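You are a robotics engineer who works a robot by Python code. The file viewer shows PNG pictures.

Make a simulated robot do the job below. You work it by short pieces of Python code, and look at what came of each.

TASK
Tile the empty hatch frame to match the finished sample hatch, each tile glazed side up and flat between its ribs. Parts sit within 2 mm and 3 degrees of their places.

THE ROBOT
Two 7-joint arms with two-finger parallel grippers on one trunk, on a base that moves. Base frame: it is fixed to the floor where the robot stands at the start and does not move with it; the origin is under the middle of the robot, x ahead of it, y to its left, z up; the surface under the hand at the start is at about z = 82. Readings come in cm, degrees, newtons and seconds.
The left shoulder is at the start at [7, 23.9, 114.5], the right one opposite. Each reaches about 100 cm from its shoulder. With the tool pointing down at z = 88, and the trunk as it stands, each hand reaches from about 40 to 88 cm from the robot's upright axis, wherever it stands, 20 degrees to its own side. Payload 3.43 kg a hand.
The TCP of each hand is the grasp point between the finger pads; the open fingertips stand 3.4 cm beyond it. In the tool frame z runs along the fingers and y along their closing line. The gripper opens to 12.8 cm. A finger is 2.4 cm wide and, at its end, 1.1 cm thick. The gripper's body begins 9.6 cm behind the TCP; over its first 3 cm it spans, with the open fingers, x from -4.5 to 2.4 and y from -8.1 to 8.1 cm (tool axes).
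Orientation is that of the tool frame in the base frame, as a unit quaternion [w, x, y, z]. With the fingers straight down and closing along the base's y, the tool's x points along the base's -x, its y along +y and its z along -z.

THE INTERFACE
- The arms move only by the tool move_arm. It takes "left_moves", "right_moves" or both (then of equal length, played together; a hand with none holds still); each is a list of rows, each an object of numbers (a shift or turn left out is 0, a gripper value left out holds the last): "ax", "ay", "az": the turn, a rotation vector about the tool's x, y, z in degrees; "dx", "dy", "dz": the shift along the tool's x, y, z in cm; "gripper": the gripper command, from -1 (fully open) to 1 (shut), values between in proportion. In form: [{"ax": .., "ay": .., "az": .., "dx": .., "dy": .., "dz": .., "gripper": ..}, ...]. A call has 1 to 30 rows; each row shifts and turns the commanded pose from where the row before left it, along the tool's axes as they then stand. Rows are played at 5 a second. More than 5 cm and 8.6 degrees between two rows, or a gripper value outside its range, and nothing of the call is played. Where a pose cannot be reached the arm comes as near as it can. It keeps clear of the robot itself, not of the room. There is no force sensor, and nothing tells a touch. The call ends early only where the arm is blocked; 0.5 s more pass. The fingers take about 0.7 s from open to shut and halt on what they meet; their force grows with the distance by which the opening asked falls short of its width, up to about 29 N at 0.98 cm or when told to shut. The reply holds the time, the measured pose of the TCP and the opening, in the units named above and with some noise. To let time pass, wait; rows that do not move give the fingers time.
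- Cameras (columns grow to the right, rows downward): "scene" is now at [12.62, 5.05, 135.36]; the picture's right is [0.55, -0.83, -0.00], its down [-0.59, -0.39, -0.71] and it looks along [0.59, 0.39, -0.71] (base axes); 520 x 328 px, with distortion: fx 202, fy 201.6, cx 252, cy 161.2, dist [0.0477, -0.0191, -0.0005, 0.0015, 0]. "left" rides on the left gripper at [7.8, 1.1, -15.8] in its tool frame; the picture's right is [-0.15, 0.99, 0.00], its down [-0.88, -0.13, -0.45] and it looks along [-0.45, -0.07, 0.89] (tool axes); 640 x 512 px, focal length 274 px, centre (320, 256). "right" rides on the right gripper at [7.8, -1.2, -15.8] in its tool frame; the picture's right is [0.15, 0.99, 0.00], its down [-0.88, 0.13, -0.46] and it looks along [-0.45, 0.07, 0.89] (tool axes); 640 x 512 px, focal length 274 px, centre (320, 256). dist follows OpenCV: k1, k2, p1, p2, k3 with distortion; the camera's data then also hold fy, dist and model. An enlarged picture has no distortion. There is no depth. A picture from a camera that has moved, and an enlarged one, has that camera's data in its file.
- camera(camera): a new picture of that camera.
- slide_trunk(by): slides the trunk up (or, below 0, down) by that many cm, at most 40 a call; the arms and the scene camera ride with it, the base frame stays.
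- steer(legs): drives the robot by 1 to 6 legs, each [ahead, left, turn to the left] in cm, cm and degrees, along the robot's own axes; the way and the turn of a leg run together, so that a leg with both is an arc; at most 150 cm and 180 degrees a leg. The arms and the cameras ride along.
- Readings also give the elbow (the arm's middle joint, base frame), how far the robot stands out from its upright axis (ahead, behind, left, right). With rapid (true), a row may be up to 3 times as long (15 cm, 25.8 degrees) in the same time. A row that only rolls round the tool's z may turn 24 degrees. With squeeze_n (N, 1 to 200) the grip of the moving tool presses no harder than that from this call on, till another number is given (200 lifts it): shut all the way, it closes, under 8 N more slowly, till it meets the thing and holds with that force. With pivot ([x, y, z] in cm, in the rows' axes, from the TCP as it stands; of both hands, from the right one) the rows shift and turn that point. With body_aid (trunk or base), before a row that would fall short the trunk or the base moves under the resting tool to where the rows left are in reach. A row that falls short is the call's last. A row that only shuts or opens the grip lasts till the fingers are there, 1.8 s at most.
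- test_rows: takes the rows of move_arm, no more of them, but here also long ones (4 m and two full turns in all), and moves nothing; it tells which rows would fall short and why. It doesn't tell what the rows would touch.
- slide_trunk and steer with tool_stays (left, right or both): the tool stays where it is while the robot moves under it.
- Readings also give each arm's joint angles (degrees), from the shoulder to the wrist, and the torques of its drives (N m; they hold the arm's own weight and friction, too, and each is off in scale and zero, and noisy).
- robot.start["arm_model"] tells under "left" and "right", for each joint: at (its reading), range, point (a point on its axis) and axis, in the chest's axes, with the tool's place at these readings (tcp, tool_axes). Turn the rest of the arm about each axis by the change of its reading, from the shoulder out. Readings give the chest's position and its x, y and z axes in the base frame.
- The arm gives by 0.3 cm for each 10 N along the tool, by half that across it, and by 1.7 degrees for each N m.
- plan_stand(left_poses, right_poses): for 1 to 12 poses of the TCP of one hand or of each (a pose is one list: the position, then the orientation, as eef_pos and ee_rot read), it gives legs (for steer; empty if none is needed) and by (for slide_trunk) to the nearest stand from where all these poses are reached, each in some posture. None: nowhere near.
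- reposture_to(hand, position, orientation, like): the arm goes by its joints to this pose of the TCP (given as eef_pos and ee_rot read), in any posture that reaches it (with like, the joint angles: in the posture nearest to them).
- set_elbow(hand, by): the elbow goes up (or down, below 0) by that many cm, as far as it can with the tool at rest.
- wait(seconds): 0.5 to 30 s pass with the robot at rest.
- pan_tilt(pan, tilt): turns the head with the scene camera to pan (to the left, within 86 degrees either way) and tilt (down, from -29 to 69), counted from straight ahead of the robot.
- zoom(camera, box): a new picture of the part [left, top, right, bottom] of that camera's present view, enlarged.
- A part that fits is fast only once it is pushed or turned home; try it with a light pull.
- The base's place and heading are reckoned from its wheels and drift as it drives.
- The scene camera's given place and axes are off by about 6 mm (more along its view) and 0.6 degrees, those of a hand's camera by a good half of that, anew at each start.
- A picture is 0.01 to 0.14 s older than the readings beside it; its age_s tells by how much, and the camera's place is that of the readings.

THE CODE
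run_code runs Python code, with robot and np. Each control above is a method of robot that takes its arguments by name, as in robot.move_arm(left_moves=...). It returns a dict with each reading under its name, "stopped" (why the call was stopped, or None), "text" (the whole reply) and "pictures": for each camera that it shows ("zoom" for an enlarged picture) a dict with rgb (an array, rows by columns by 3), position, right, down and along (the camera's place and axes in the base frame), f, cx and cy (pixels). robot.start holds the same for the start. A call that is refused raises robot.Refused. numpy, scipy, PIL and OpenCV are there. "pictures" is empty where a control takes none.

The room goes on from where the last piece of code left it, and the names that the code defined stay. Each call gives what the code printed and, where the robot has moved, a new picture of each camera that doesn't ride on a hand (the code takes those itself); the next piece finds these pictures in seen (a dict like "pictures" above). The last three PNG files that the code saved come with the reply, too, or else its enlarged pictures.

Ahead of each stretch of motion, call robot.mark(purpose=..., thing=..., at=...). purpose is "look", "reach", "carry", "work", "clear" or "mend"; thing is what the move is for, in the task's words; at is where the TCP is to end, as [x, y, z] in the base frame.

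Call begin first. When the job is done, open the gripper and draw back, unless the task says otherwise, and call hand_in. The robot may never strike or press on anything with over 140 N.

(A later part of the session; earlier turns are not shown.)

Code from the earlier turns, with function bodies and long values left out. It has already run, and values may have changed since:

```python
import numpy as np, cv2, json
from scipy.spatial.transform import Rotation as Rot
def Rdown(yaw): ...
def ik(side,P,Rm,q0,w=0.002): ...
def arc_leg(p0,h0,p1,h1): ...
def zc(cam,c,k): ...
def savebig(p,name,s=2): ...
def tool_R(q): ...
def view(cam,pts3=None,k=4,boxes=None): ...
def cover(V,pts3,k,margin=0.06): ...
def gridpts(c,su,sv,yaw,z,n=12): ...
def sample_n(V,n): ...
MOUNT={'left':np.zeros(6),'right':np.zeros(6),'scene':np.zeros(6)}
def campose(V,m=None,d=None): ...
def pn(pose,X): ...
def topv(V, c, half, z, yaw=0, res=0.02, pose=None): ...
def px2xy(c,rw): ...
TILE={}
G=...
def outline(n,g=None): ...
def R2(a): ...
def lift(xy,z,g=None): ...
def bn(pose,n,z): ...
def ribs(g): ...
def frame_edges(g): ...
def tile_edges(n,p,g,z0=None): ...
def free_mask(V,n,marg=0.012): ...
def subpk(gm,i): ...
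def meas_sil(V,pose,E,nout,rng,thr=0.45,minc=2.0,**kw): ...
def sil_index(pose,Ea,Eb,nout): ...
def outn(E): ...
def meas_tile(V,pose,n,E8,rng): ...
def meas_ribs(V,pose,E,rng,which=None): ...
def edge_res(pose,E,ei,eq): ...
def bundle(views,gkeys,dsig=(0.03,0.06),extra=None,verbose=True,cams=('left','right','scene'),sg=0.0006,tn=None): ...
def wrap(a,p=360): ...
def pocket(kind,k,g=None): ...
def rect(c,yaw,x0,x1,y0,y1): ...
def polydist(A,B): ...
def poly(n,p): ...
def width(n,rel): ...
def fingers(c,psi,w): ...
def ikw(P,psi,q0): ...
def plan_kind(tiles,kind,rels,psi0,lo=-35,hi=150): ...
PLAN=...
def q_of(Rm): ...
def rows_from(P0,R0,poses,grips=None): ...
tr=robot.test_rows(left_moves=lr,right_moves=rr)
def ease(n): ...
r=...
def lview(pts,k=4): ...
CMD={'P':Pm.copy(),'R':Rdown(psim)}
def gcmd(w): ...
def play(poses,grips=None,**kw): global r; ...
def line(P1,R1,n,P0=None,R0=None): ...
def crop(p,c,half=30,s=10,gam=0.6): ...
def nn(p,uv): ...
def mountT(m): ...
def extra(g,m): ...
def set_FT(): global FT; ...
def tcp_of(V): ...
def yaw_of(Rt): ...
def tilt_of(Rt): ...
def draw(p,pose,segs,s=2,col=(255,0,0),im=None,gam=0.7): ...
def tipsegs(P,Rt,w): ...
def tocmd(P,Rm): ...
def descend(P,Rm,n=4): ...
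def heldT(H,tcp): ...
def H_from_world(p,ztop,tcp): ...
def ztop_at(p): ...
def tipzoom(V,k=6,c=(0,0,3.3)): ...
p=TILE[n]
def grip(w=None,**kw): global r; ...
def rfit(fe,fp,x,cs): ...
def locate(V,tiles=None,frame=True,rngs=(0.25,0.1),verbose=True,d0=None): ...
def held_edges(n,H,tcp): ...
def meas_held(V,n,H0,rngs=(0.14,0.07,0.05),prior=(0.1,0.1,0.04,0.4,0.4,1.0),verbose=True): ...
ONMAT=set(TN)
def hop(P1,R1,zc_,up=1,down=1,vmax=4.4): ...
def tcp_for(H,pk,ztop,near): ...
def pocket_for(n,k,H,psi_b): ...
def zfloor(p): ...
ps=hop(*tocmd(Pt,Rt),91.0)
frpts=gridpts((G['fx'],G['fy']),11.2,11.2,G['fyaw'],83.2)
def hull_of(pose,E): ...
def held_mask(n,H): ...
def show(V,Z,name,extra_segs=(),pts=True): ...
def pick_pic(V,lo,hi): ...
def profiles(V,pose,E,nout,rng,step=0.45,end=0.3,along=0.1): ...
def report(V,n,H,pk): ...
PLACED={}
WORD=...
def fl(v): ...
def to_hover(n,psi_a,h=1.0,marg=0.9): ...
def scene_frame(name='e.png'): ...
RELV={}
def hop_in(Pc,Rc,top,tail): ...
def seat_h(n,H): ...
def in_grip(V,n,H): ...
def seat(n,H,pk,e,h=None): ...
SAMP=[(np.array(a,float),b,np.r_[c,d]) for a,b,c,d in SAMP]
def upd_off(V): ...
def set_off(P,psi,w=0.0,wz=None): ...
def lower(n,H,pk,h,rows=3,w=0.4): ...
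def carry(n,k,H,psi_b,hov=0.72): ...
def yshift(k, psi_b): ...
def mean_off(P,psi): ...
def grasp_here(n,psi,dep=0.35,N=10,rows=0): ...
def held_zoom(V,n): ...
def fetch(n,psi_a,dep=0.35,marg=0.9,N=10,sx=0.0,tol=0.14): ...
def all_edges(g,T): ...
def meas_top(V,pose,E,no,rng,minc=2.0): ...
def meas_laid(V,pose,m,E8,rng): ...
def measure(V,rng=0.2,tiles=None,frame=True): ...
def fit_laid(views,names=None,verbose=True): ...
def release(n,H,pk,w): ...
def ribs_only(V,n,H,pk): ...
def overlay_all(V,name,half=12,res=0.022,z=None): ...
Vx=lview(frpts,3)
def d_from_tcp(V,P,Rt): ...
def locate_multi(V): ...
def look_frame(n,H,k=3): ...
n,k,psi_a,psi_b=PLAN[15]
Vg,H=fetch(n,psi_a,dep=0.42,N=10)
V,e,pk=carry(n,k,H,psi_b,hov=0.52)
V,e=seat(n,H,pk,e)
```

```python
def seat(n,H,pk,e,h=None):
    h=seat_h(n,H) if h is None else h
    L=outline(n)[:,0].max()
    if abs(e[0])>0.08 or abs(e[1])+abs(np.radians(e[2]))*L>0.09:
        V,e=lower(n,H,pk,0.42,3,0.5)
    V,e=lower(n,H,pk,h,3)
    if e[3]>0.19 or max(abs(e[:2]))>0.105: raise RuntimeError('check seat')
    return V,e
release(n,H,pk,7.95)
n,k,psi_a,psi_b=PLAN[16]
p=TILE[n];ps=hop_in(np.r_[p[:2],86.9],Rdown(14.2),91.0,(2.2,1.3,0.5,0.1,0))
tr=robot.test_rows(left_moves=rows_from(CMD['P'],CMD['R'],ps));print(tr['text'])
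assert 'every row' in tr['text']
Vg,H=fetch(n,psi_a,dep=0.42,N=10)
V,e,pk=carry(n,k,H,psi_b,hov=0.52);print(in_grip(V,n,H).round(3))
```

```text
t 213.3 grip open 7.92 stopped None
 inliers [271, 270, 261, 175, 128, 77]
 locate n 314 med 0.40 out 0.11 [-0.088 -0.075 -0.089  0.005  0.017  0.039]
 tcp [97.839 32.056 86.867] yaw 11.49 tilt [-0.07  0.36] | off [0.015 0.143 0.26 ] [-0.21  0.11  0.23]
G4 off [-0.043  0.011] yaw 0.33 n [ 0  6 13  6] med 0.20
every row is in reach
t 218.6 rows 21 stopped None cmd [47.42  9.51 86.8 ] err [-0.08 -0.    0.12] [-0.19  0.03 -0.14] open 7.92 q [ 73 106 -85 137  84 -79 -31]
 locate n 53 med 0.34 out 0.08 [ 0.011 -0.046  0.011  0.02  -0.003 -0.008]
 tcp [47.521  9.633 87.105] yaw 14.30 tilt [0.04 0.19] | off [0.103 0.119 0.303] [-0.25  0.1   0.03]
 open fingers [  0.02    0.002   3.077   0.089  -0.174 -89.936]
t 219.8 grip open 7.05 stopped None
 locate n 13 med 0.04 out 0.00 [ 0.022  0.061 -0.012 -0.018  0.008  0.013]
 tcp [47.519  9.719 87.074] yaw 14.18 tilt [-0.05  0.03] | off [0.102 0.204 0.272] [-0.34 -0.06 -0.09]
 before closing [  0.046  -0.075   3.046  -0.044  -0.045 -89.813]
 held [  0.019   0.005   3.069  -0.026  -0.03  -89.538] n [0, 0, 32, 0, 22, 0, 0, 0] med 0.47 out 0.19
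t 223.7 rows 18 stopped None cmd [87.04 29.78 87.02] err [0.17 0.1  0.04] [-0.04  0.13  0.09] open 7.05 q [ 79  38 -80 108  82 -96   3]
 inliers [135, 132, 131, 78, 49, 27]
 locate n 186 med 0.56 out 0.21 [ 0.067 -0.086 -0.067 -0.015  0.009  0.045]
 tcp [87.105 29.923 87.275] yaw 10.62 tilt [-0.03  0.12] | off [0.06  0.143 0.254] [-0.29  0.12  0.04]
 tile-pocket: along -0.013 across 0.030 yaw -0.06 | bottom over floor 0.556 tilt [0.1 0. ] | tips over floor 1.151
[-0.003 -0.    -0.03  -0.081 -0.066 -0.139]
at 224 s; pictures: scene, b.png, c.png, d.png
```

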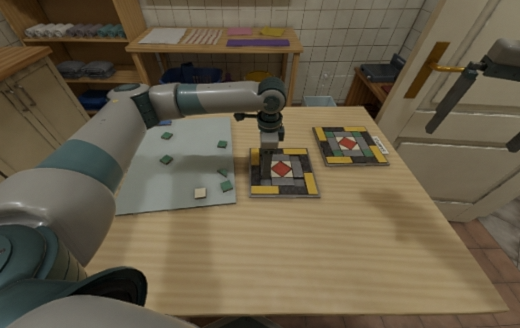

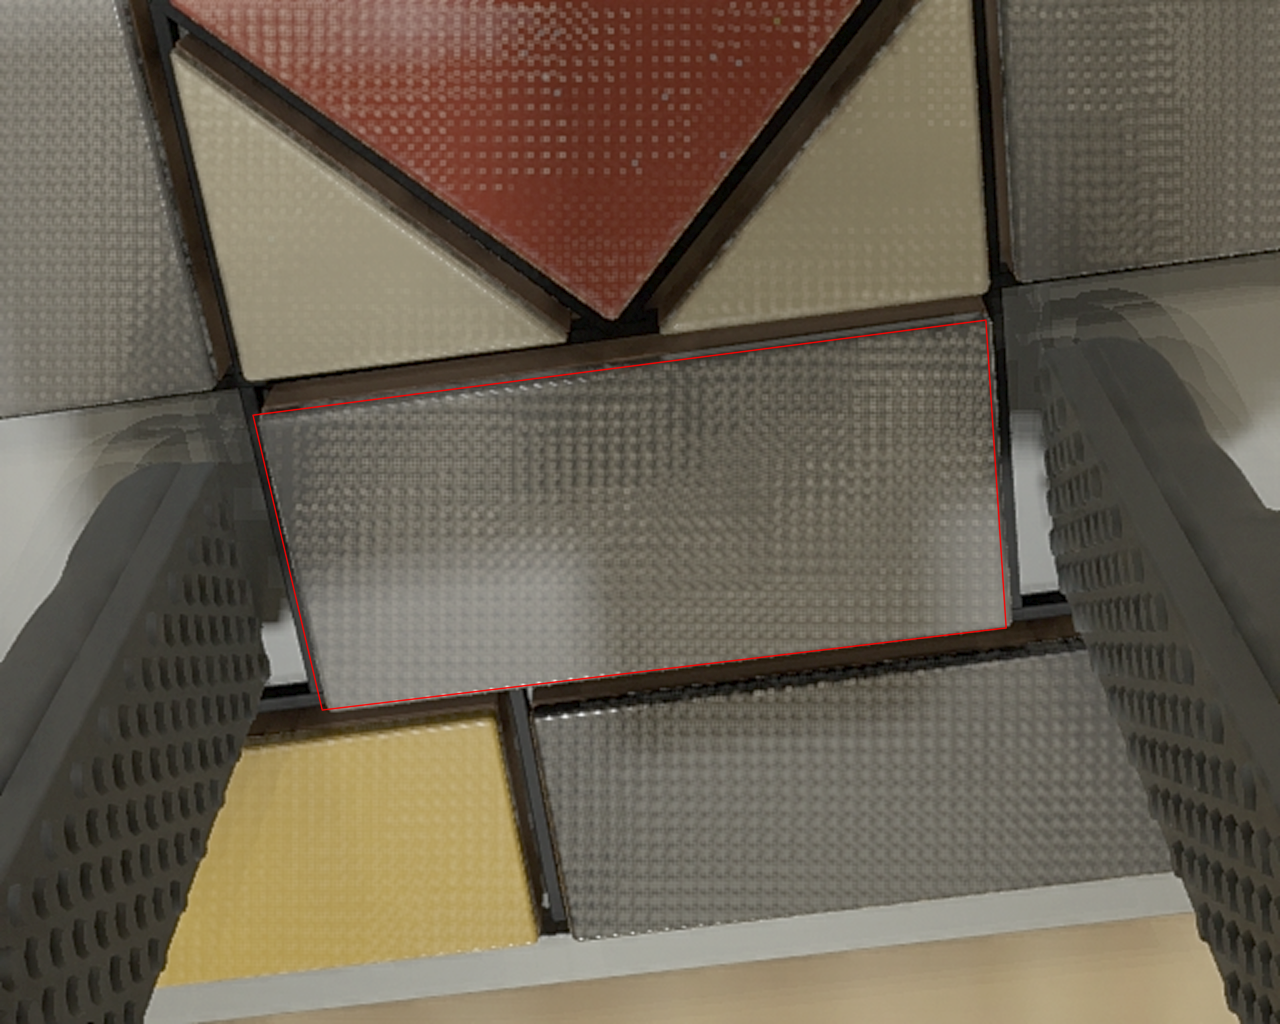

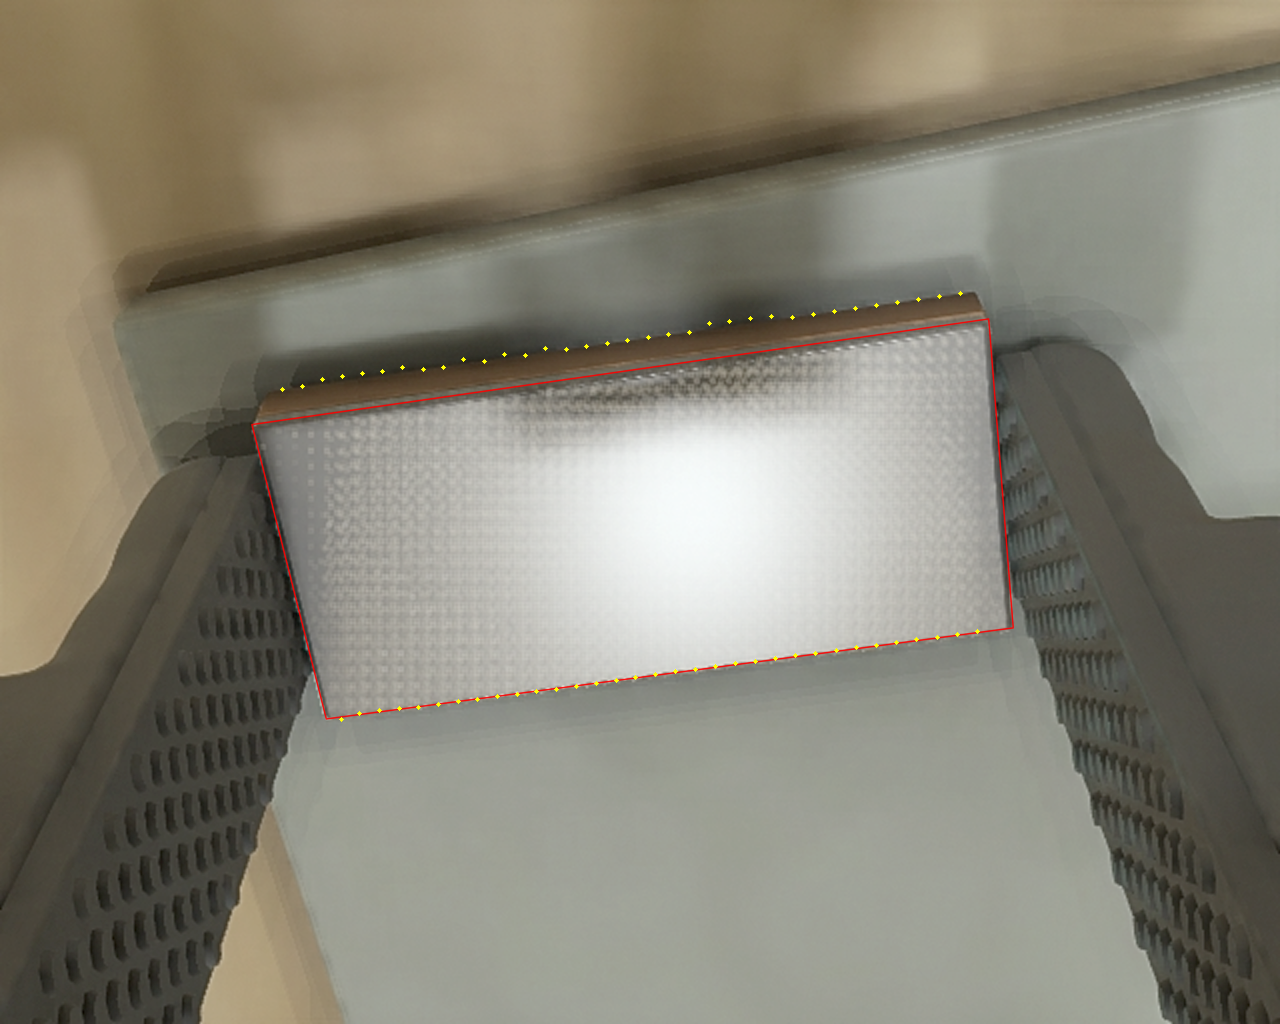

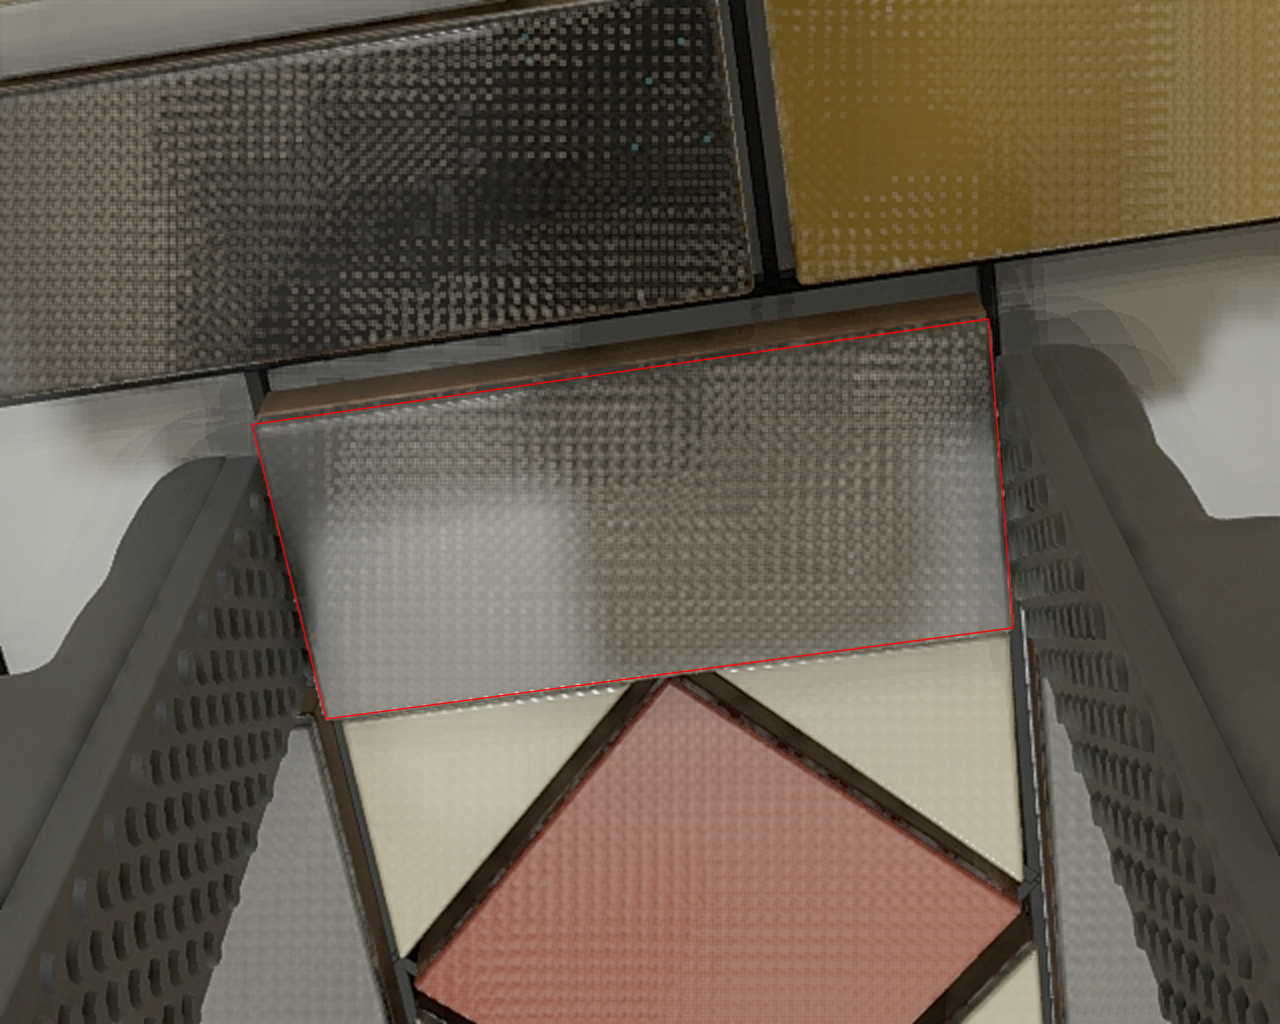

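```python
V,e=seat(n,H,pk,e)
release(n,H,pk,7.95)
def matview(n,psi):
    pts=np.concatenate([lift(poly(m,TILE[m]),83.6) for m in ONMAT|{n}])
    V=lview(gridpts(TILE[n],2.5,2.5,psi,84),5)
    for m in ONMAT-{n}:
        P=lift(poly(m,TILE[m]),83.6);c=(P-campose(V)[0])@campose(V)[1]
        if c[:,2].min()<10: continue
        q=c[:,:2]/c[:,2:]
        if abs(q[:,0]).max()<1.15 and abs(q[:,1]).max()<0.92 and free_mask(V,q).sum()>=2: cover(V,P,4)
    return V
def grasp_here(n,psi,dep=0.35,N=10,rows=0):
    p=TILE[n]
    grip(None,squeeze_n=N);ONMAT.discard(n)
    V=matview(n,psi);locate(V,ONMAT,frame=False);upd_off(V);V['Z']=held_zoom(V,n)
    H0=H_from_world(p,ztop_at(p),V['tcp']);print(' before closing',H0.round(3))
    H0[1]=0.005
    H=meas_held(V,n,H0,prior=(0.1,0.008,0.03,0.12,0.12,0.6));show(V,V['Z'],'c.png')
    return V,H
def fetch(n,psi_a,dep=0.35,marg=0.9,N=10,sx=0.0,tol=0.14):
    p=TILE[n];rel=round((psi_a-p[2])/90)*90;psi=p[2]+rel;w=width(n,rel)+marg
    tgt=np.r_[p[:2],ztop_at(p)+3.4-dep]-Rdown(psi)[:,0]*sx
    robot.mark(purpose='reach',thing=WORD[n[0]],at=fl(tgt));set_off(tgt,psi)
    ps=hop_in(*tocmd(tgt,Rdown(psi)),91.0,(2.2,1.3,0.5,0.1,0))
    play(ps,[None,None]+[gcmd(w)]*(len(ps)-2) if abs(w-r['left_opening'])>0.3 else None)
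    for i in range(2):
        V=matview(n,psi);locate(V,ONMAT,frame=False);upd_off(V)
        H0=H_from_world(p,ztop_at(p),V['tcp']);print(' open fingers',H0.round(3))
        if abs(H0[1])>0.25: raise RuntimeError('check grasp')
        if -0.05<=3.4-H0[2]-dep<=tol: break
        if i==1: raise RuntimeError('check depth')
        set_off(tgt,psi,0.4,0.7);play(descend(tgt,Rdown(psi),2))
    return grasp_here(n,psi,dep,N)
n,k,psi_a,psi_b=PLAN[17]
Vg,H=fetch(n,psi_a,dep=0.25,N=10,tol=0.075)
```

```text
step [-0.018 -0.009 -0.495] [-0.   -0.04  0.02]
t 224.6 rows 3 stopped None cmd [87.03 29.77 86.53] err [-0.05  0.19  0.01] [-0.02  0.06  0.06] open 7.05 q [ 79  38 -80 108  82 -95   3]
 inliers [112, 107, 107, 68, 66, 39]
 locate n 151 med 0.48 out 0.19 [-0.014 -0.036 -0.12   0.037 -0.033  0.081]
 tcp [87.014 29.963 86.797] yaw 10.65 tilt [-0.01  0.03] | off [-0.013  0.192  0.271] [-0.26  0.06  0.04]
 tile-pocket: along -0.070 across -0.045 yaw -0.03 | bottom over floor 0.079 tilt [ 0.   -0.02] | tips over floor 0.674
t 225.9 grip open 7.93 stopped None
 inliers [98, 97, 96, 73, 64, 56]
 locate n 147 med 0.48 out 0.20 [-0.021  0.046 -0.008  0.001 -0.025  0.106]
 tcp [86.971 29.997 86.715] yaw 10.70 tilt [-0.09  0.09] | off [-0.056  0.226  0.19 ] [-0.34  0.12  0.1 ]
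G3 off [-0.025  0.039] yaw -0.21 n [ 0  5 13  6] med 0.12
t 228.7 rows 13 stopped None cmd [68.82 39.14 87.  ] err [-0.13  0.14  0.01] [-0.35  0.25  0.22] open 4.31 q [ 77  54 -77  95  83 -93 -35]
 locate n 72 med 0.17 out 0.18 [-0.015  0.024 -0.028  0.003 -0.001  0.043]
 tcp [68.753 39.345 87.156] yaw 2.03 tilt [-0.11  0.16] | off [-0.069  0.205  0.159] [-0.45  0.18  0.3 ]
 open fingers [ -0.113  -0.083   3.119  -0.106  -0.164 -90.209]
t 230.0 grip open 3.22 stopped None
 locate n 48 med 0.38 out 0.19 [-0.024  0.016 -0.005  0.012  0.004  0.021]
 tcp [68.785 39.272 87.098] yaw 2.02 tilt [-0.19  0.19] | off [-0.037  0.133  0.101] [-0.53  0.22  0.29]
 before closing [ -0.085  -0.006   3.061  -0.186  -0.202 -90.203]
 held [ -0.092   0.005   3.069  -0.186  -0.196 -90.197] n [0, 0, 7, 0, 13, 0, 0, 0] med 0.16 out 0.31
at 230 s; pictures: scene, d.png, b.png, c.png
```

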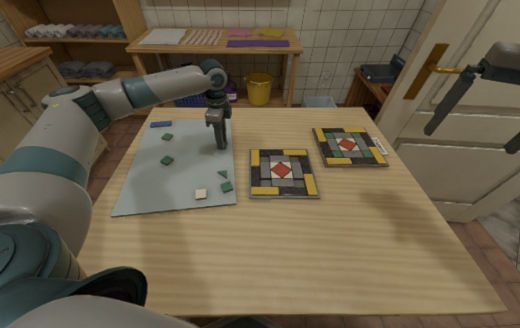

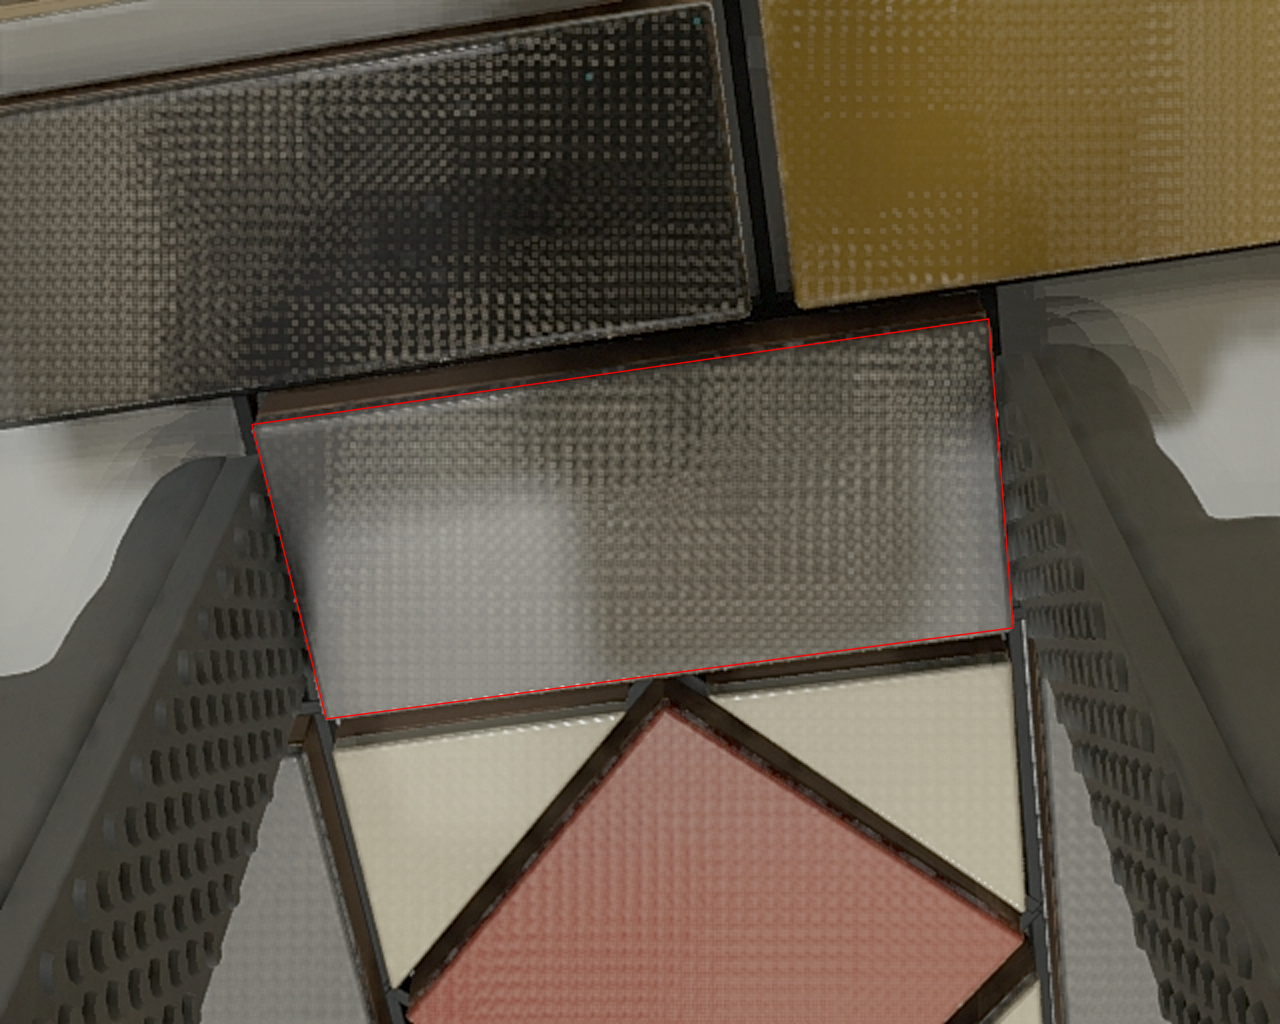

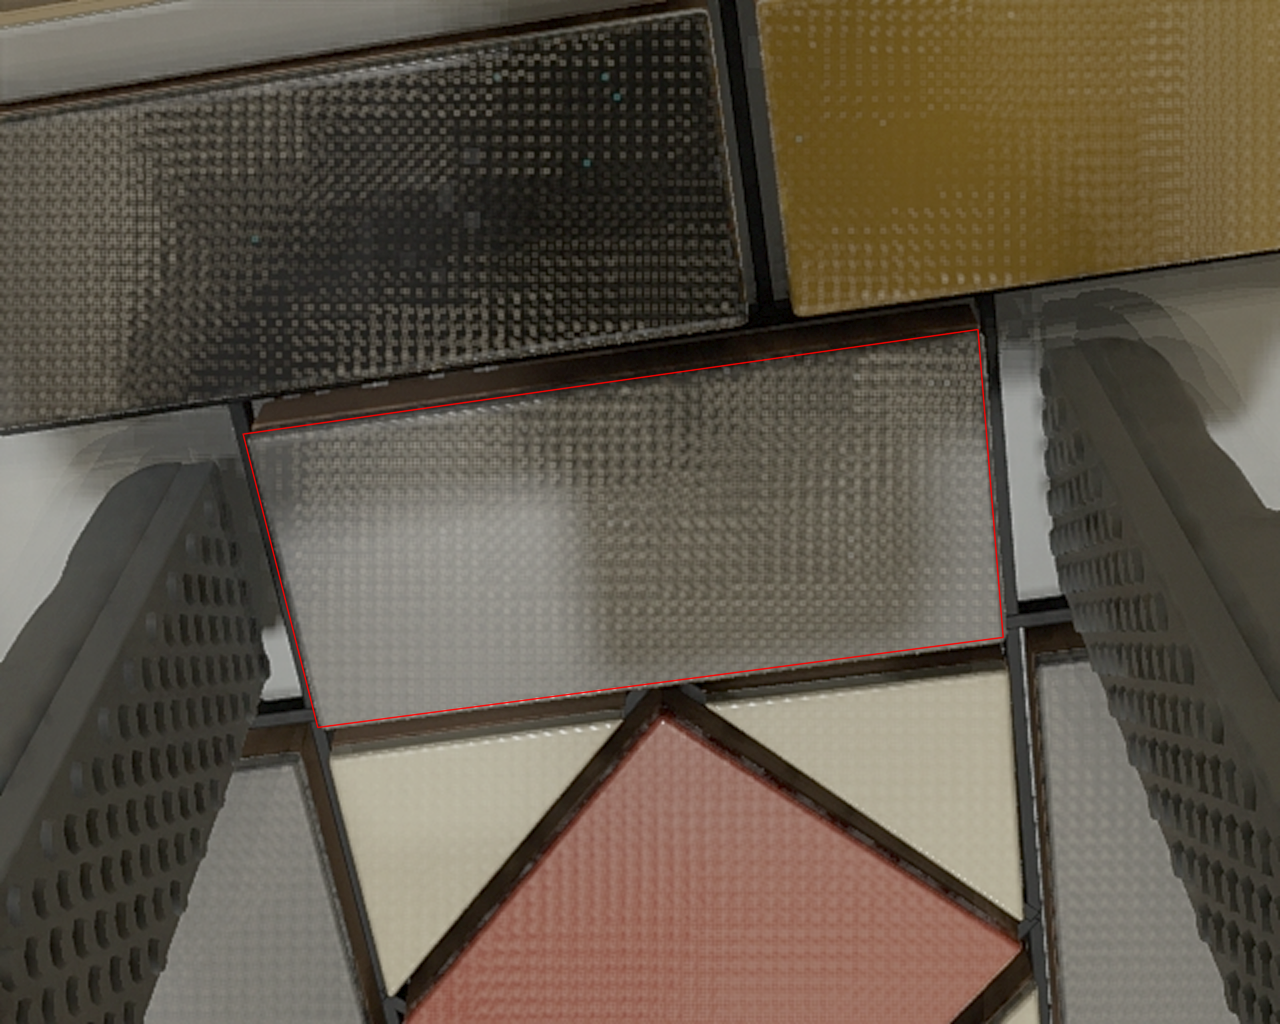

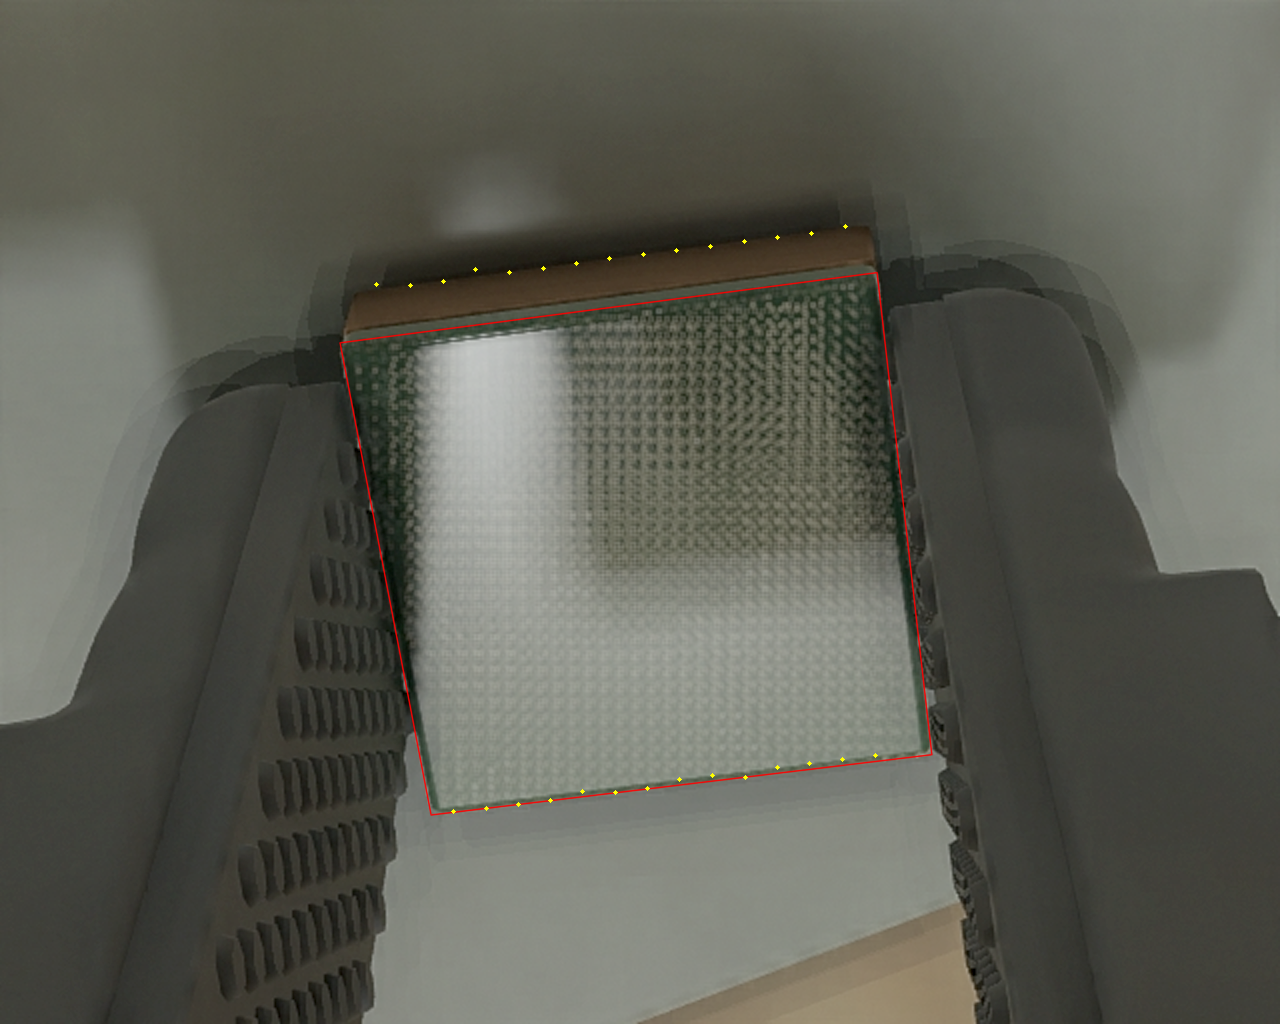

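```python
V,e,pk=carry(n,k,H,psi_b,hov=0.62);print(in_grip(V,n,H).round(3));overlay_all(V,'o.png')
```

```text
t 233.3 rows 14 stopped None cmd [88.04 24.34 87.12] err [0.16 0.01 0.02] [-0.11  0.06  0.14] open 3.22 q [ 77  38 -79 117  82 -97  13]
 inliers [153, 152, 151, 92, 57, 23]
 locate n 199 med 0.34 out 0.17 [-0.073 -0.025 -0.048  0.056  0.005  0.019]
 tcp [88.087 24.555 87.308] yaw 11.35 tilt [-0.14  0.16] | off [0.048 0.21  0.188] [-0.24  0.11  0.12]
 tile-pocket: along -0.038 across 0.065 yaw 0.01 | bottom over floor 0.591 tilt [ 0.01 -0.08] | tips over floor 1.187
[ 0.005 -0.    -0.039  0.009 -0.091  0.034]
at 233 s; pictures: scene, d.png, o.png
```

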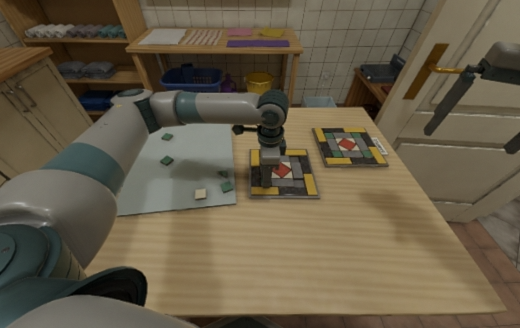

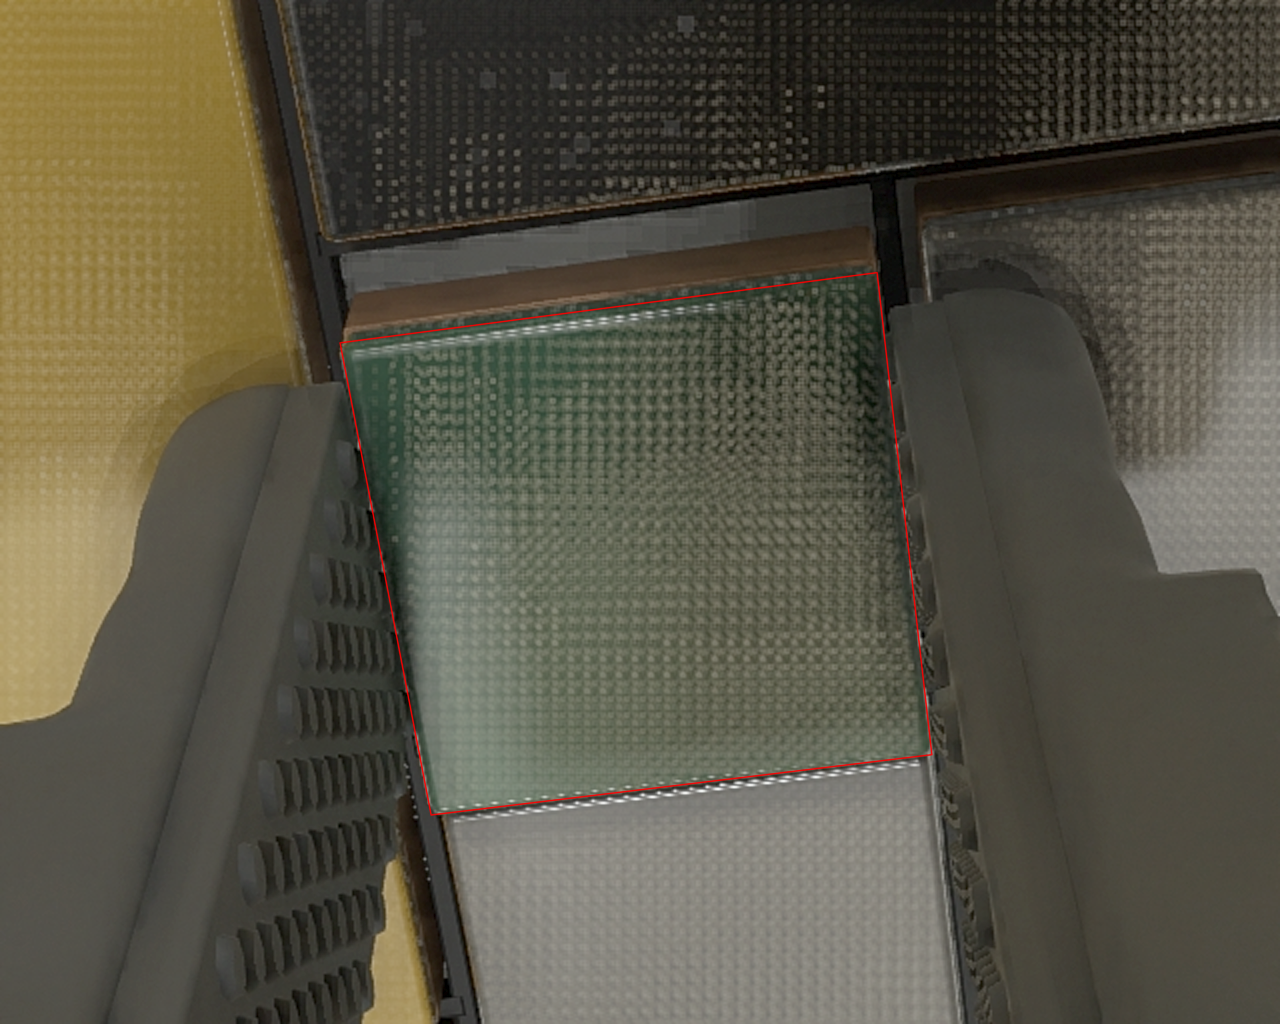

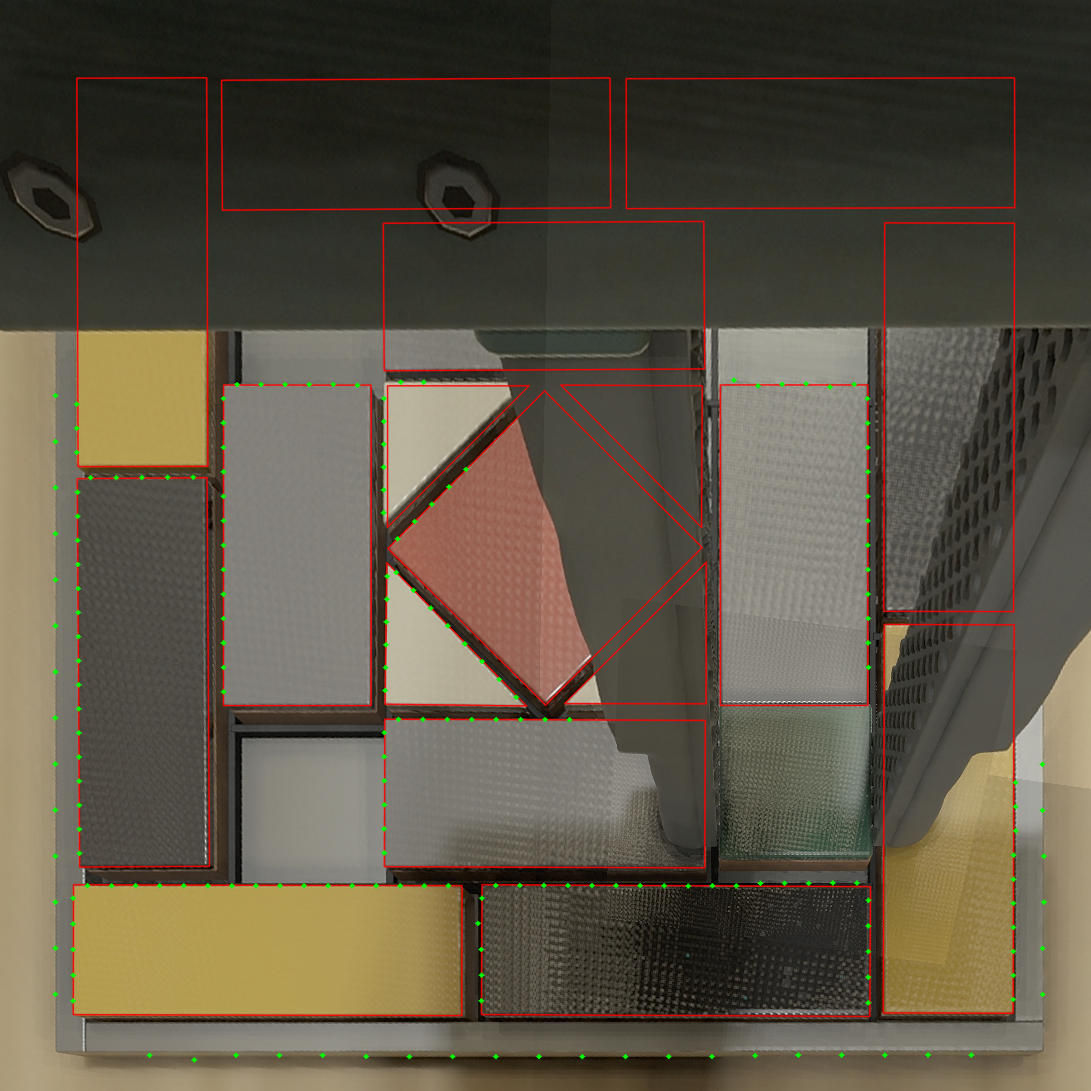

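```python
def drop_in(n,H,pk,lim=0.058):
    h=3.4-H[2]+0.025
    V,e=lower(n,H,pk,h,3,0.5)
    for i in range(2):
        m=max(abs(e[:2]))+abs(np.radians(e[2]))*1.6
        if (m<=lim and e[3]<0.43) or (e[3]<0.25 and m<0.09): return V,e,True
        V,e=lower(n,H,pk,h,2,0.6)
    m=max(abs(e[:2]))+abs(np.radians(e[2]))*1.6
    return V,e,m<=lim and e[3]<0.43
V,e,ok=drop_in(n,H,pk)
if ok: release(n,H,pk,3.8)
```

```text
step [-0.036 -0.026 -0.244] [-0.04 -0.   -0.  ]
t 234.3 rows 3 stopped None cmd [88.   24.32 86.88] err [-0.01  0.14  0.04] [-0.06 -0.05  0.14] open 3.22 q [ 77  38 -79 117  82 -97  13]
 inliers [139, 138, 134, 91, 53, 45]
 locate n 180 med 0.26 out 0.16 [ 0.019  0.006 -0.109  0.067  0.011  0.053]
 tcp [88.03  24.494 87.155] yaw 11.33 tilt [-0.11  0.1 ] | off [0.027 0.175 0.279] [-0.17  0.04  0.1 ]
 tile-pocket: along 0.009 across 0.003 yaw -0.01 | bottom over floor 0.438 tilt [-0.06 -0.11] | tips over floor 1.034
 step [ 0.006  0.018 -0.06 ] [-0.05  0.03  0.01]
t 234.8 rows 2 stopped None cmd [88.01 24.34 86.82] err [0.08 0.14 0.09] [ 0.1  -0.07  0.13] open 3.22 q [ 77  38 -79 117  82 -97  13]
 inliers [140, 140, 140, 138, 65, 30]
 locate n 179 med 0.30 out 0.15 [-0.038  0.077 -0.099  0.001  0.035 -0.022]
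 tcp [88.021 24.483 87.099] yaw 11.31 tilt [-0.12  0.1 ] | off [0.011 0.146 0.283] [-0.14  0.02  0.07]
 tile-pocket: along 0.019 across -0.010 yaw -0.03 | bottom over floor 0.382 tilt [-0.05 -0.1 ] | tips over floor 0.977
t 235.4 grip open 3.81 stopped None
 inliers [122, 119, 117, 116, 57, 37]
 locate n 190 med 0.41 out 0.25 [-0.047  0.066 -0.095 -0.017  0.046 -0.001]
 tcp [87.964 24.447 87.101] yaw 11.29 tilt [-0.14  0.1 ] | off [-0.045  0.11   0.285] [-0.16  0.01  0.05]
N1 off [-0.01  -0.012] yaw 0.03 n [0 6 6 0] med 0.11
at 235 s; pictures: scene, d.png, b.png
```

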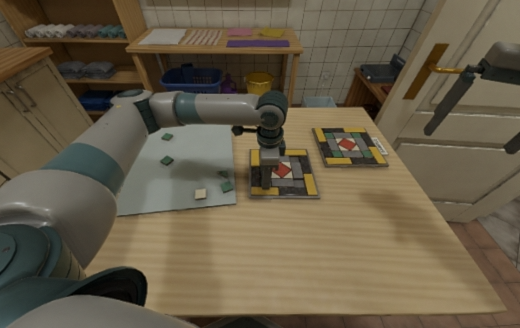

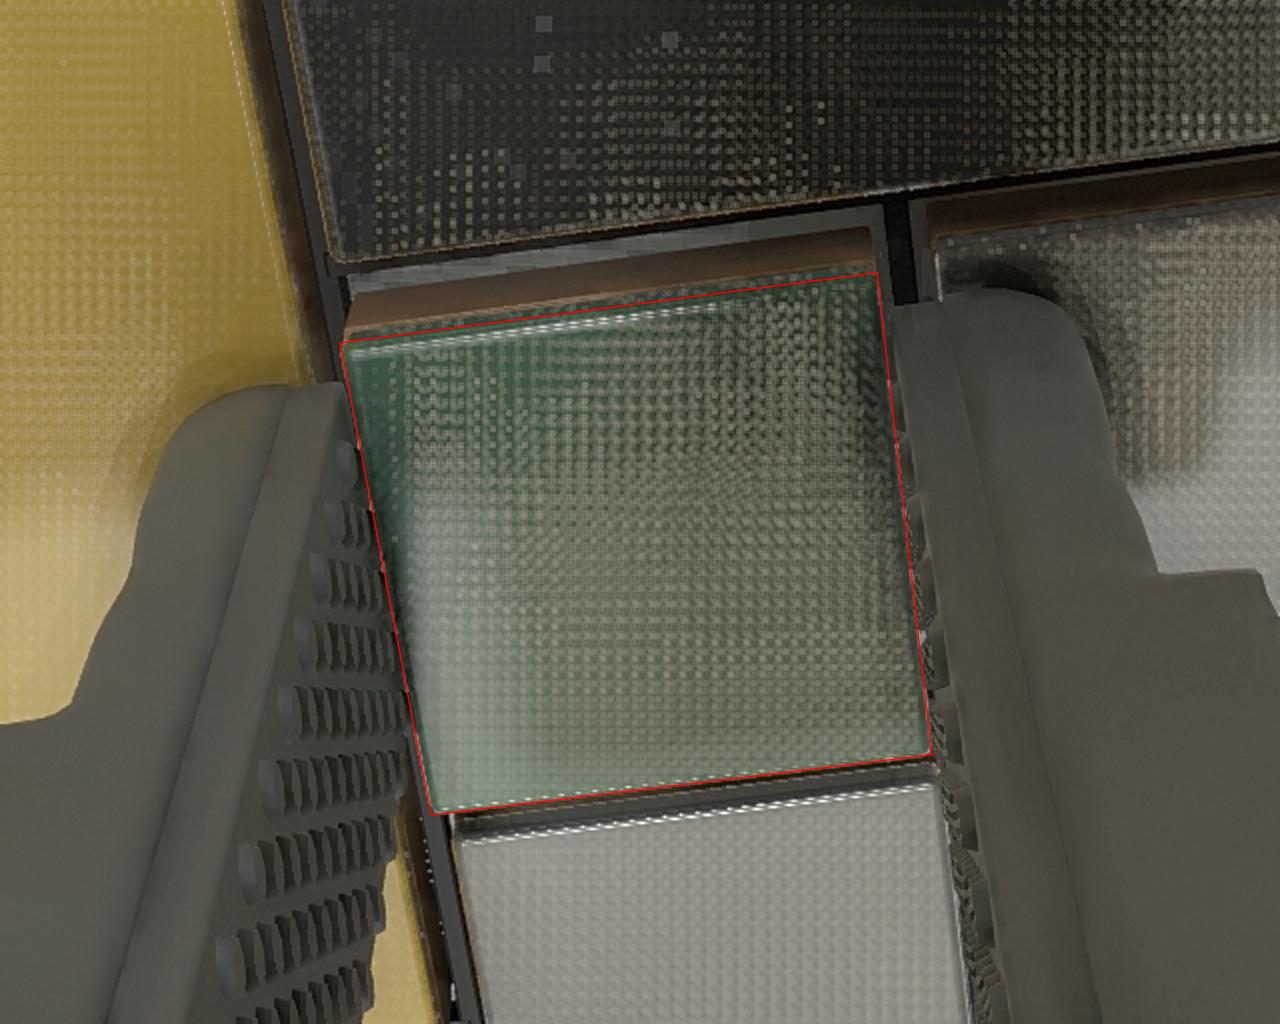

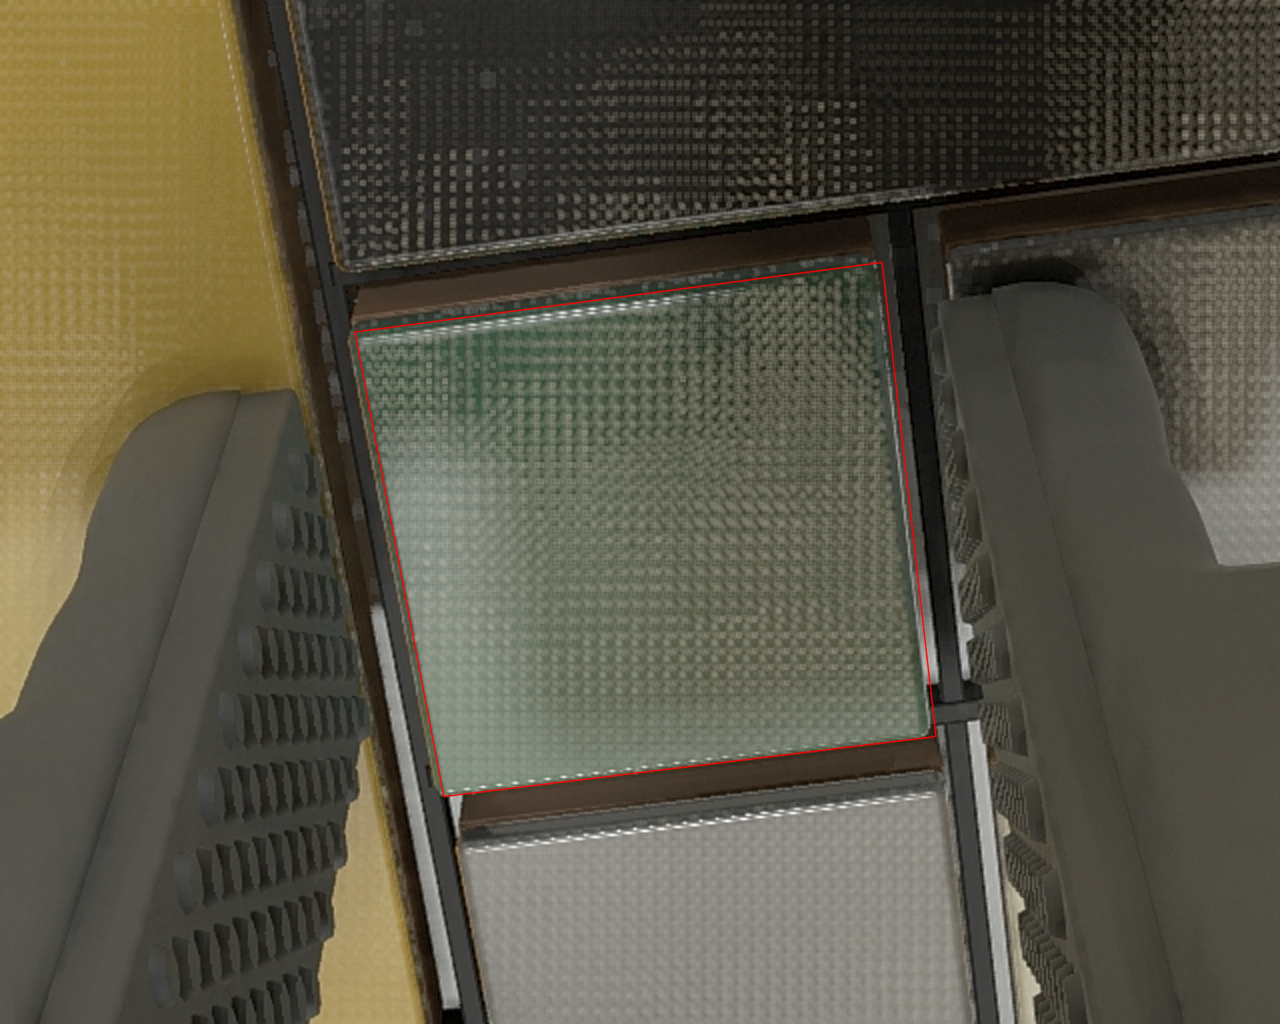

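```python
fit_laid([RELV['N1']],['Y4','G3'])
def drop_in(n,H,pk,lim=0.058):
    h=3.4-H[2]+0.075
    V,e=lower(n,H,pk,h,3,0.5)
    for i in range(3):
        m=max(abs(e[:2]))+abs(np.radians(e[2]))*1.6
        if (m<=lim and e[3]<0.5) or (e[3]<0.25 and m<0.09): return V,e,True
        if i==2: break
        V,e=lower(n,H,pk,h,2,0.6)
    return V,e,False
n,k,psi_a,psi_b=PLAN[18]
Vg,H=fetch(n,psi_a,dep=0.25,N=10,tol=0.09)
V,e,pk=carry(n,k,H,psi_b,hov=0.62);print(in_grip(V,n,H).round(3))
```

```text
Y4 off [-0.02   0.045] yaw -0.39 n [ 0  0 10  1] med 0.40
G3 off [-0.072  0.043] yaw -0.06 n [0 0 7 6] med 0.08
t 239.6 rows 16 stopped None cmd [51.77 27.2  86.98] err [ 0.04 -0.02  0.15] [-0.36 -0.1  -0.19] open 4.12 q [ 72  82 -76 113  86 -88 -66]
 locate n 48 med 0.27 out 0.15 [-0.009  0.057 -0.044 -0.01  -0.003  0.014]
 tcp [51.844 27.289 87.27 ] yaw -20.29 tilt [-0.05 -0.09] | off [0.076 0.085 0.292] [-0.39 -0.08 -0.09]
 open fingers [  0.035   0.018   3.237  -0.012   0.103 -89.82 ]
t 240.2 rows 2 stopped None cmd [51.76 27.22 86.91] err [-0.02  0.09  0.02] [-0.38 -0.14 -0.27] open 4.12 q [ 72  82 -76 113  86 -87 -66]
 locate n 24 med 0.57 out 0.29 [-0.079  0.053 -0.025 -0.014 -0.022 -0.003]
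 tcp [51.848 27.291 87.103] yaw -20.31 tilt [-0.13 -0.14] | off [0.093 0.071 0.195] [-0.49 -0.18 -0.18]
 open fingers [  0.041   0.017   3.07   -0.068   0.179 -89.808]
t 241.4 grip open 3.23 stopped None
 locate n 24 med 0.50 out 0.00 [ 0.021  0.015 -0.058  0.008  0.013  0.008]
 tcp [51.853 27.365 87.14 ] yaw -19.98 tilt [-0.04  0.19] | off [0.098 0.144 0.231] [-0.41  0.16  0.15]
 before closing [  0.003  -0.052   3.107  -0.106  -0.161 -90.138]
 held [  0.093   0.005   3.104  -0.099  -0.163 -89.787] n [0, 0, 5, 0, 11, 0, 0, 0] med 0.31 out 0.43
t 246.4 rows 19 stopped None cmd [96.85 37.3  87.15] err [-0.03  0.17  0.01] [-0.31 -0.04  0.08] open 3.22 q [ 80  22 -79  84  80 -96  -6]
 inliers [223, 222, 220, 213, 149, 119]
 locate n 309 med 0.45 out 0.18 [ 0.006  0.032  0.004 -0.043  0.007  0.039]
 tcp [96.878 37.5   87.356] yaw 10.91 tilt [-0.31  0.03] | off [0.025 0.197 0.205] [-0.38 -0.1   0.09]
 tile-pocket: along -0.053 across 0.040 yaw -0.02 | bottom over floor 0.601 tilt [-0.11  0.18] | tips over floor 1.230
[-0.042  0.     0.003 -0.024  0.014 -0.014]
at 246 s; pictures: scene, c.png, d.png
```

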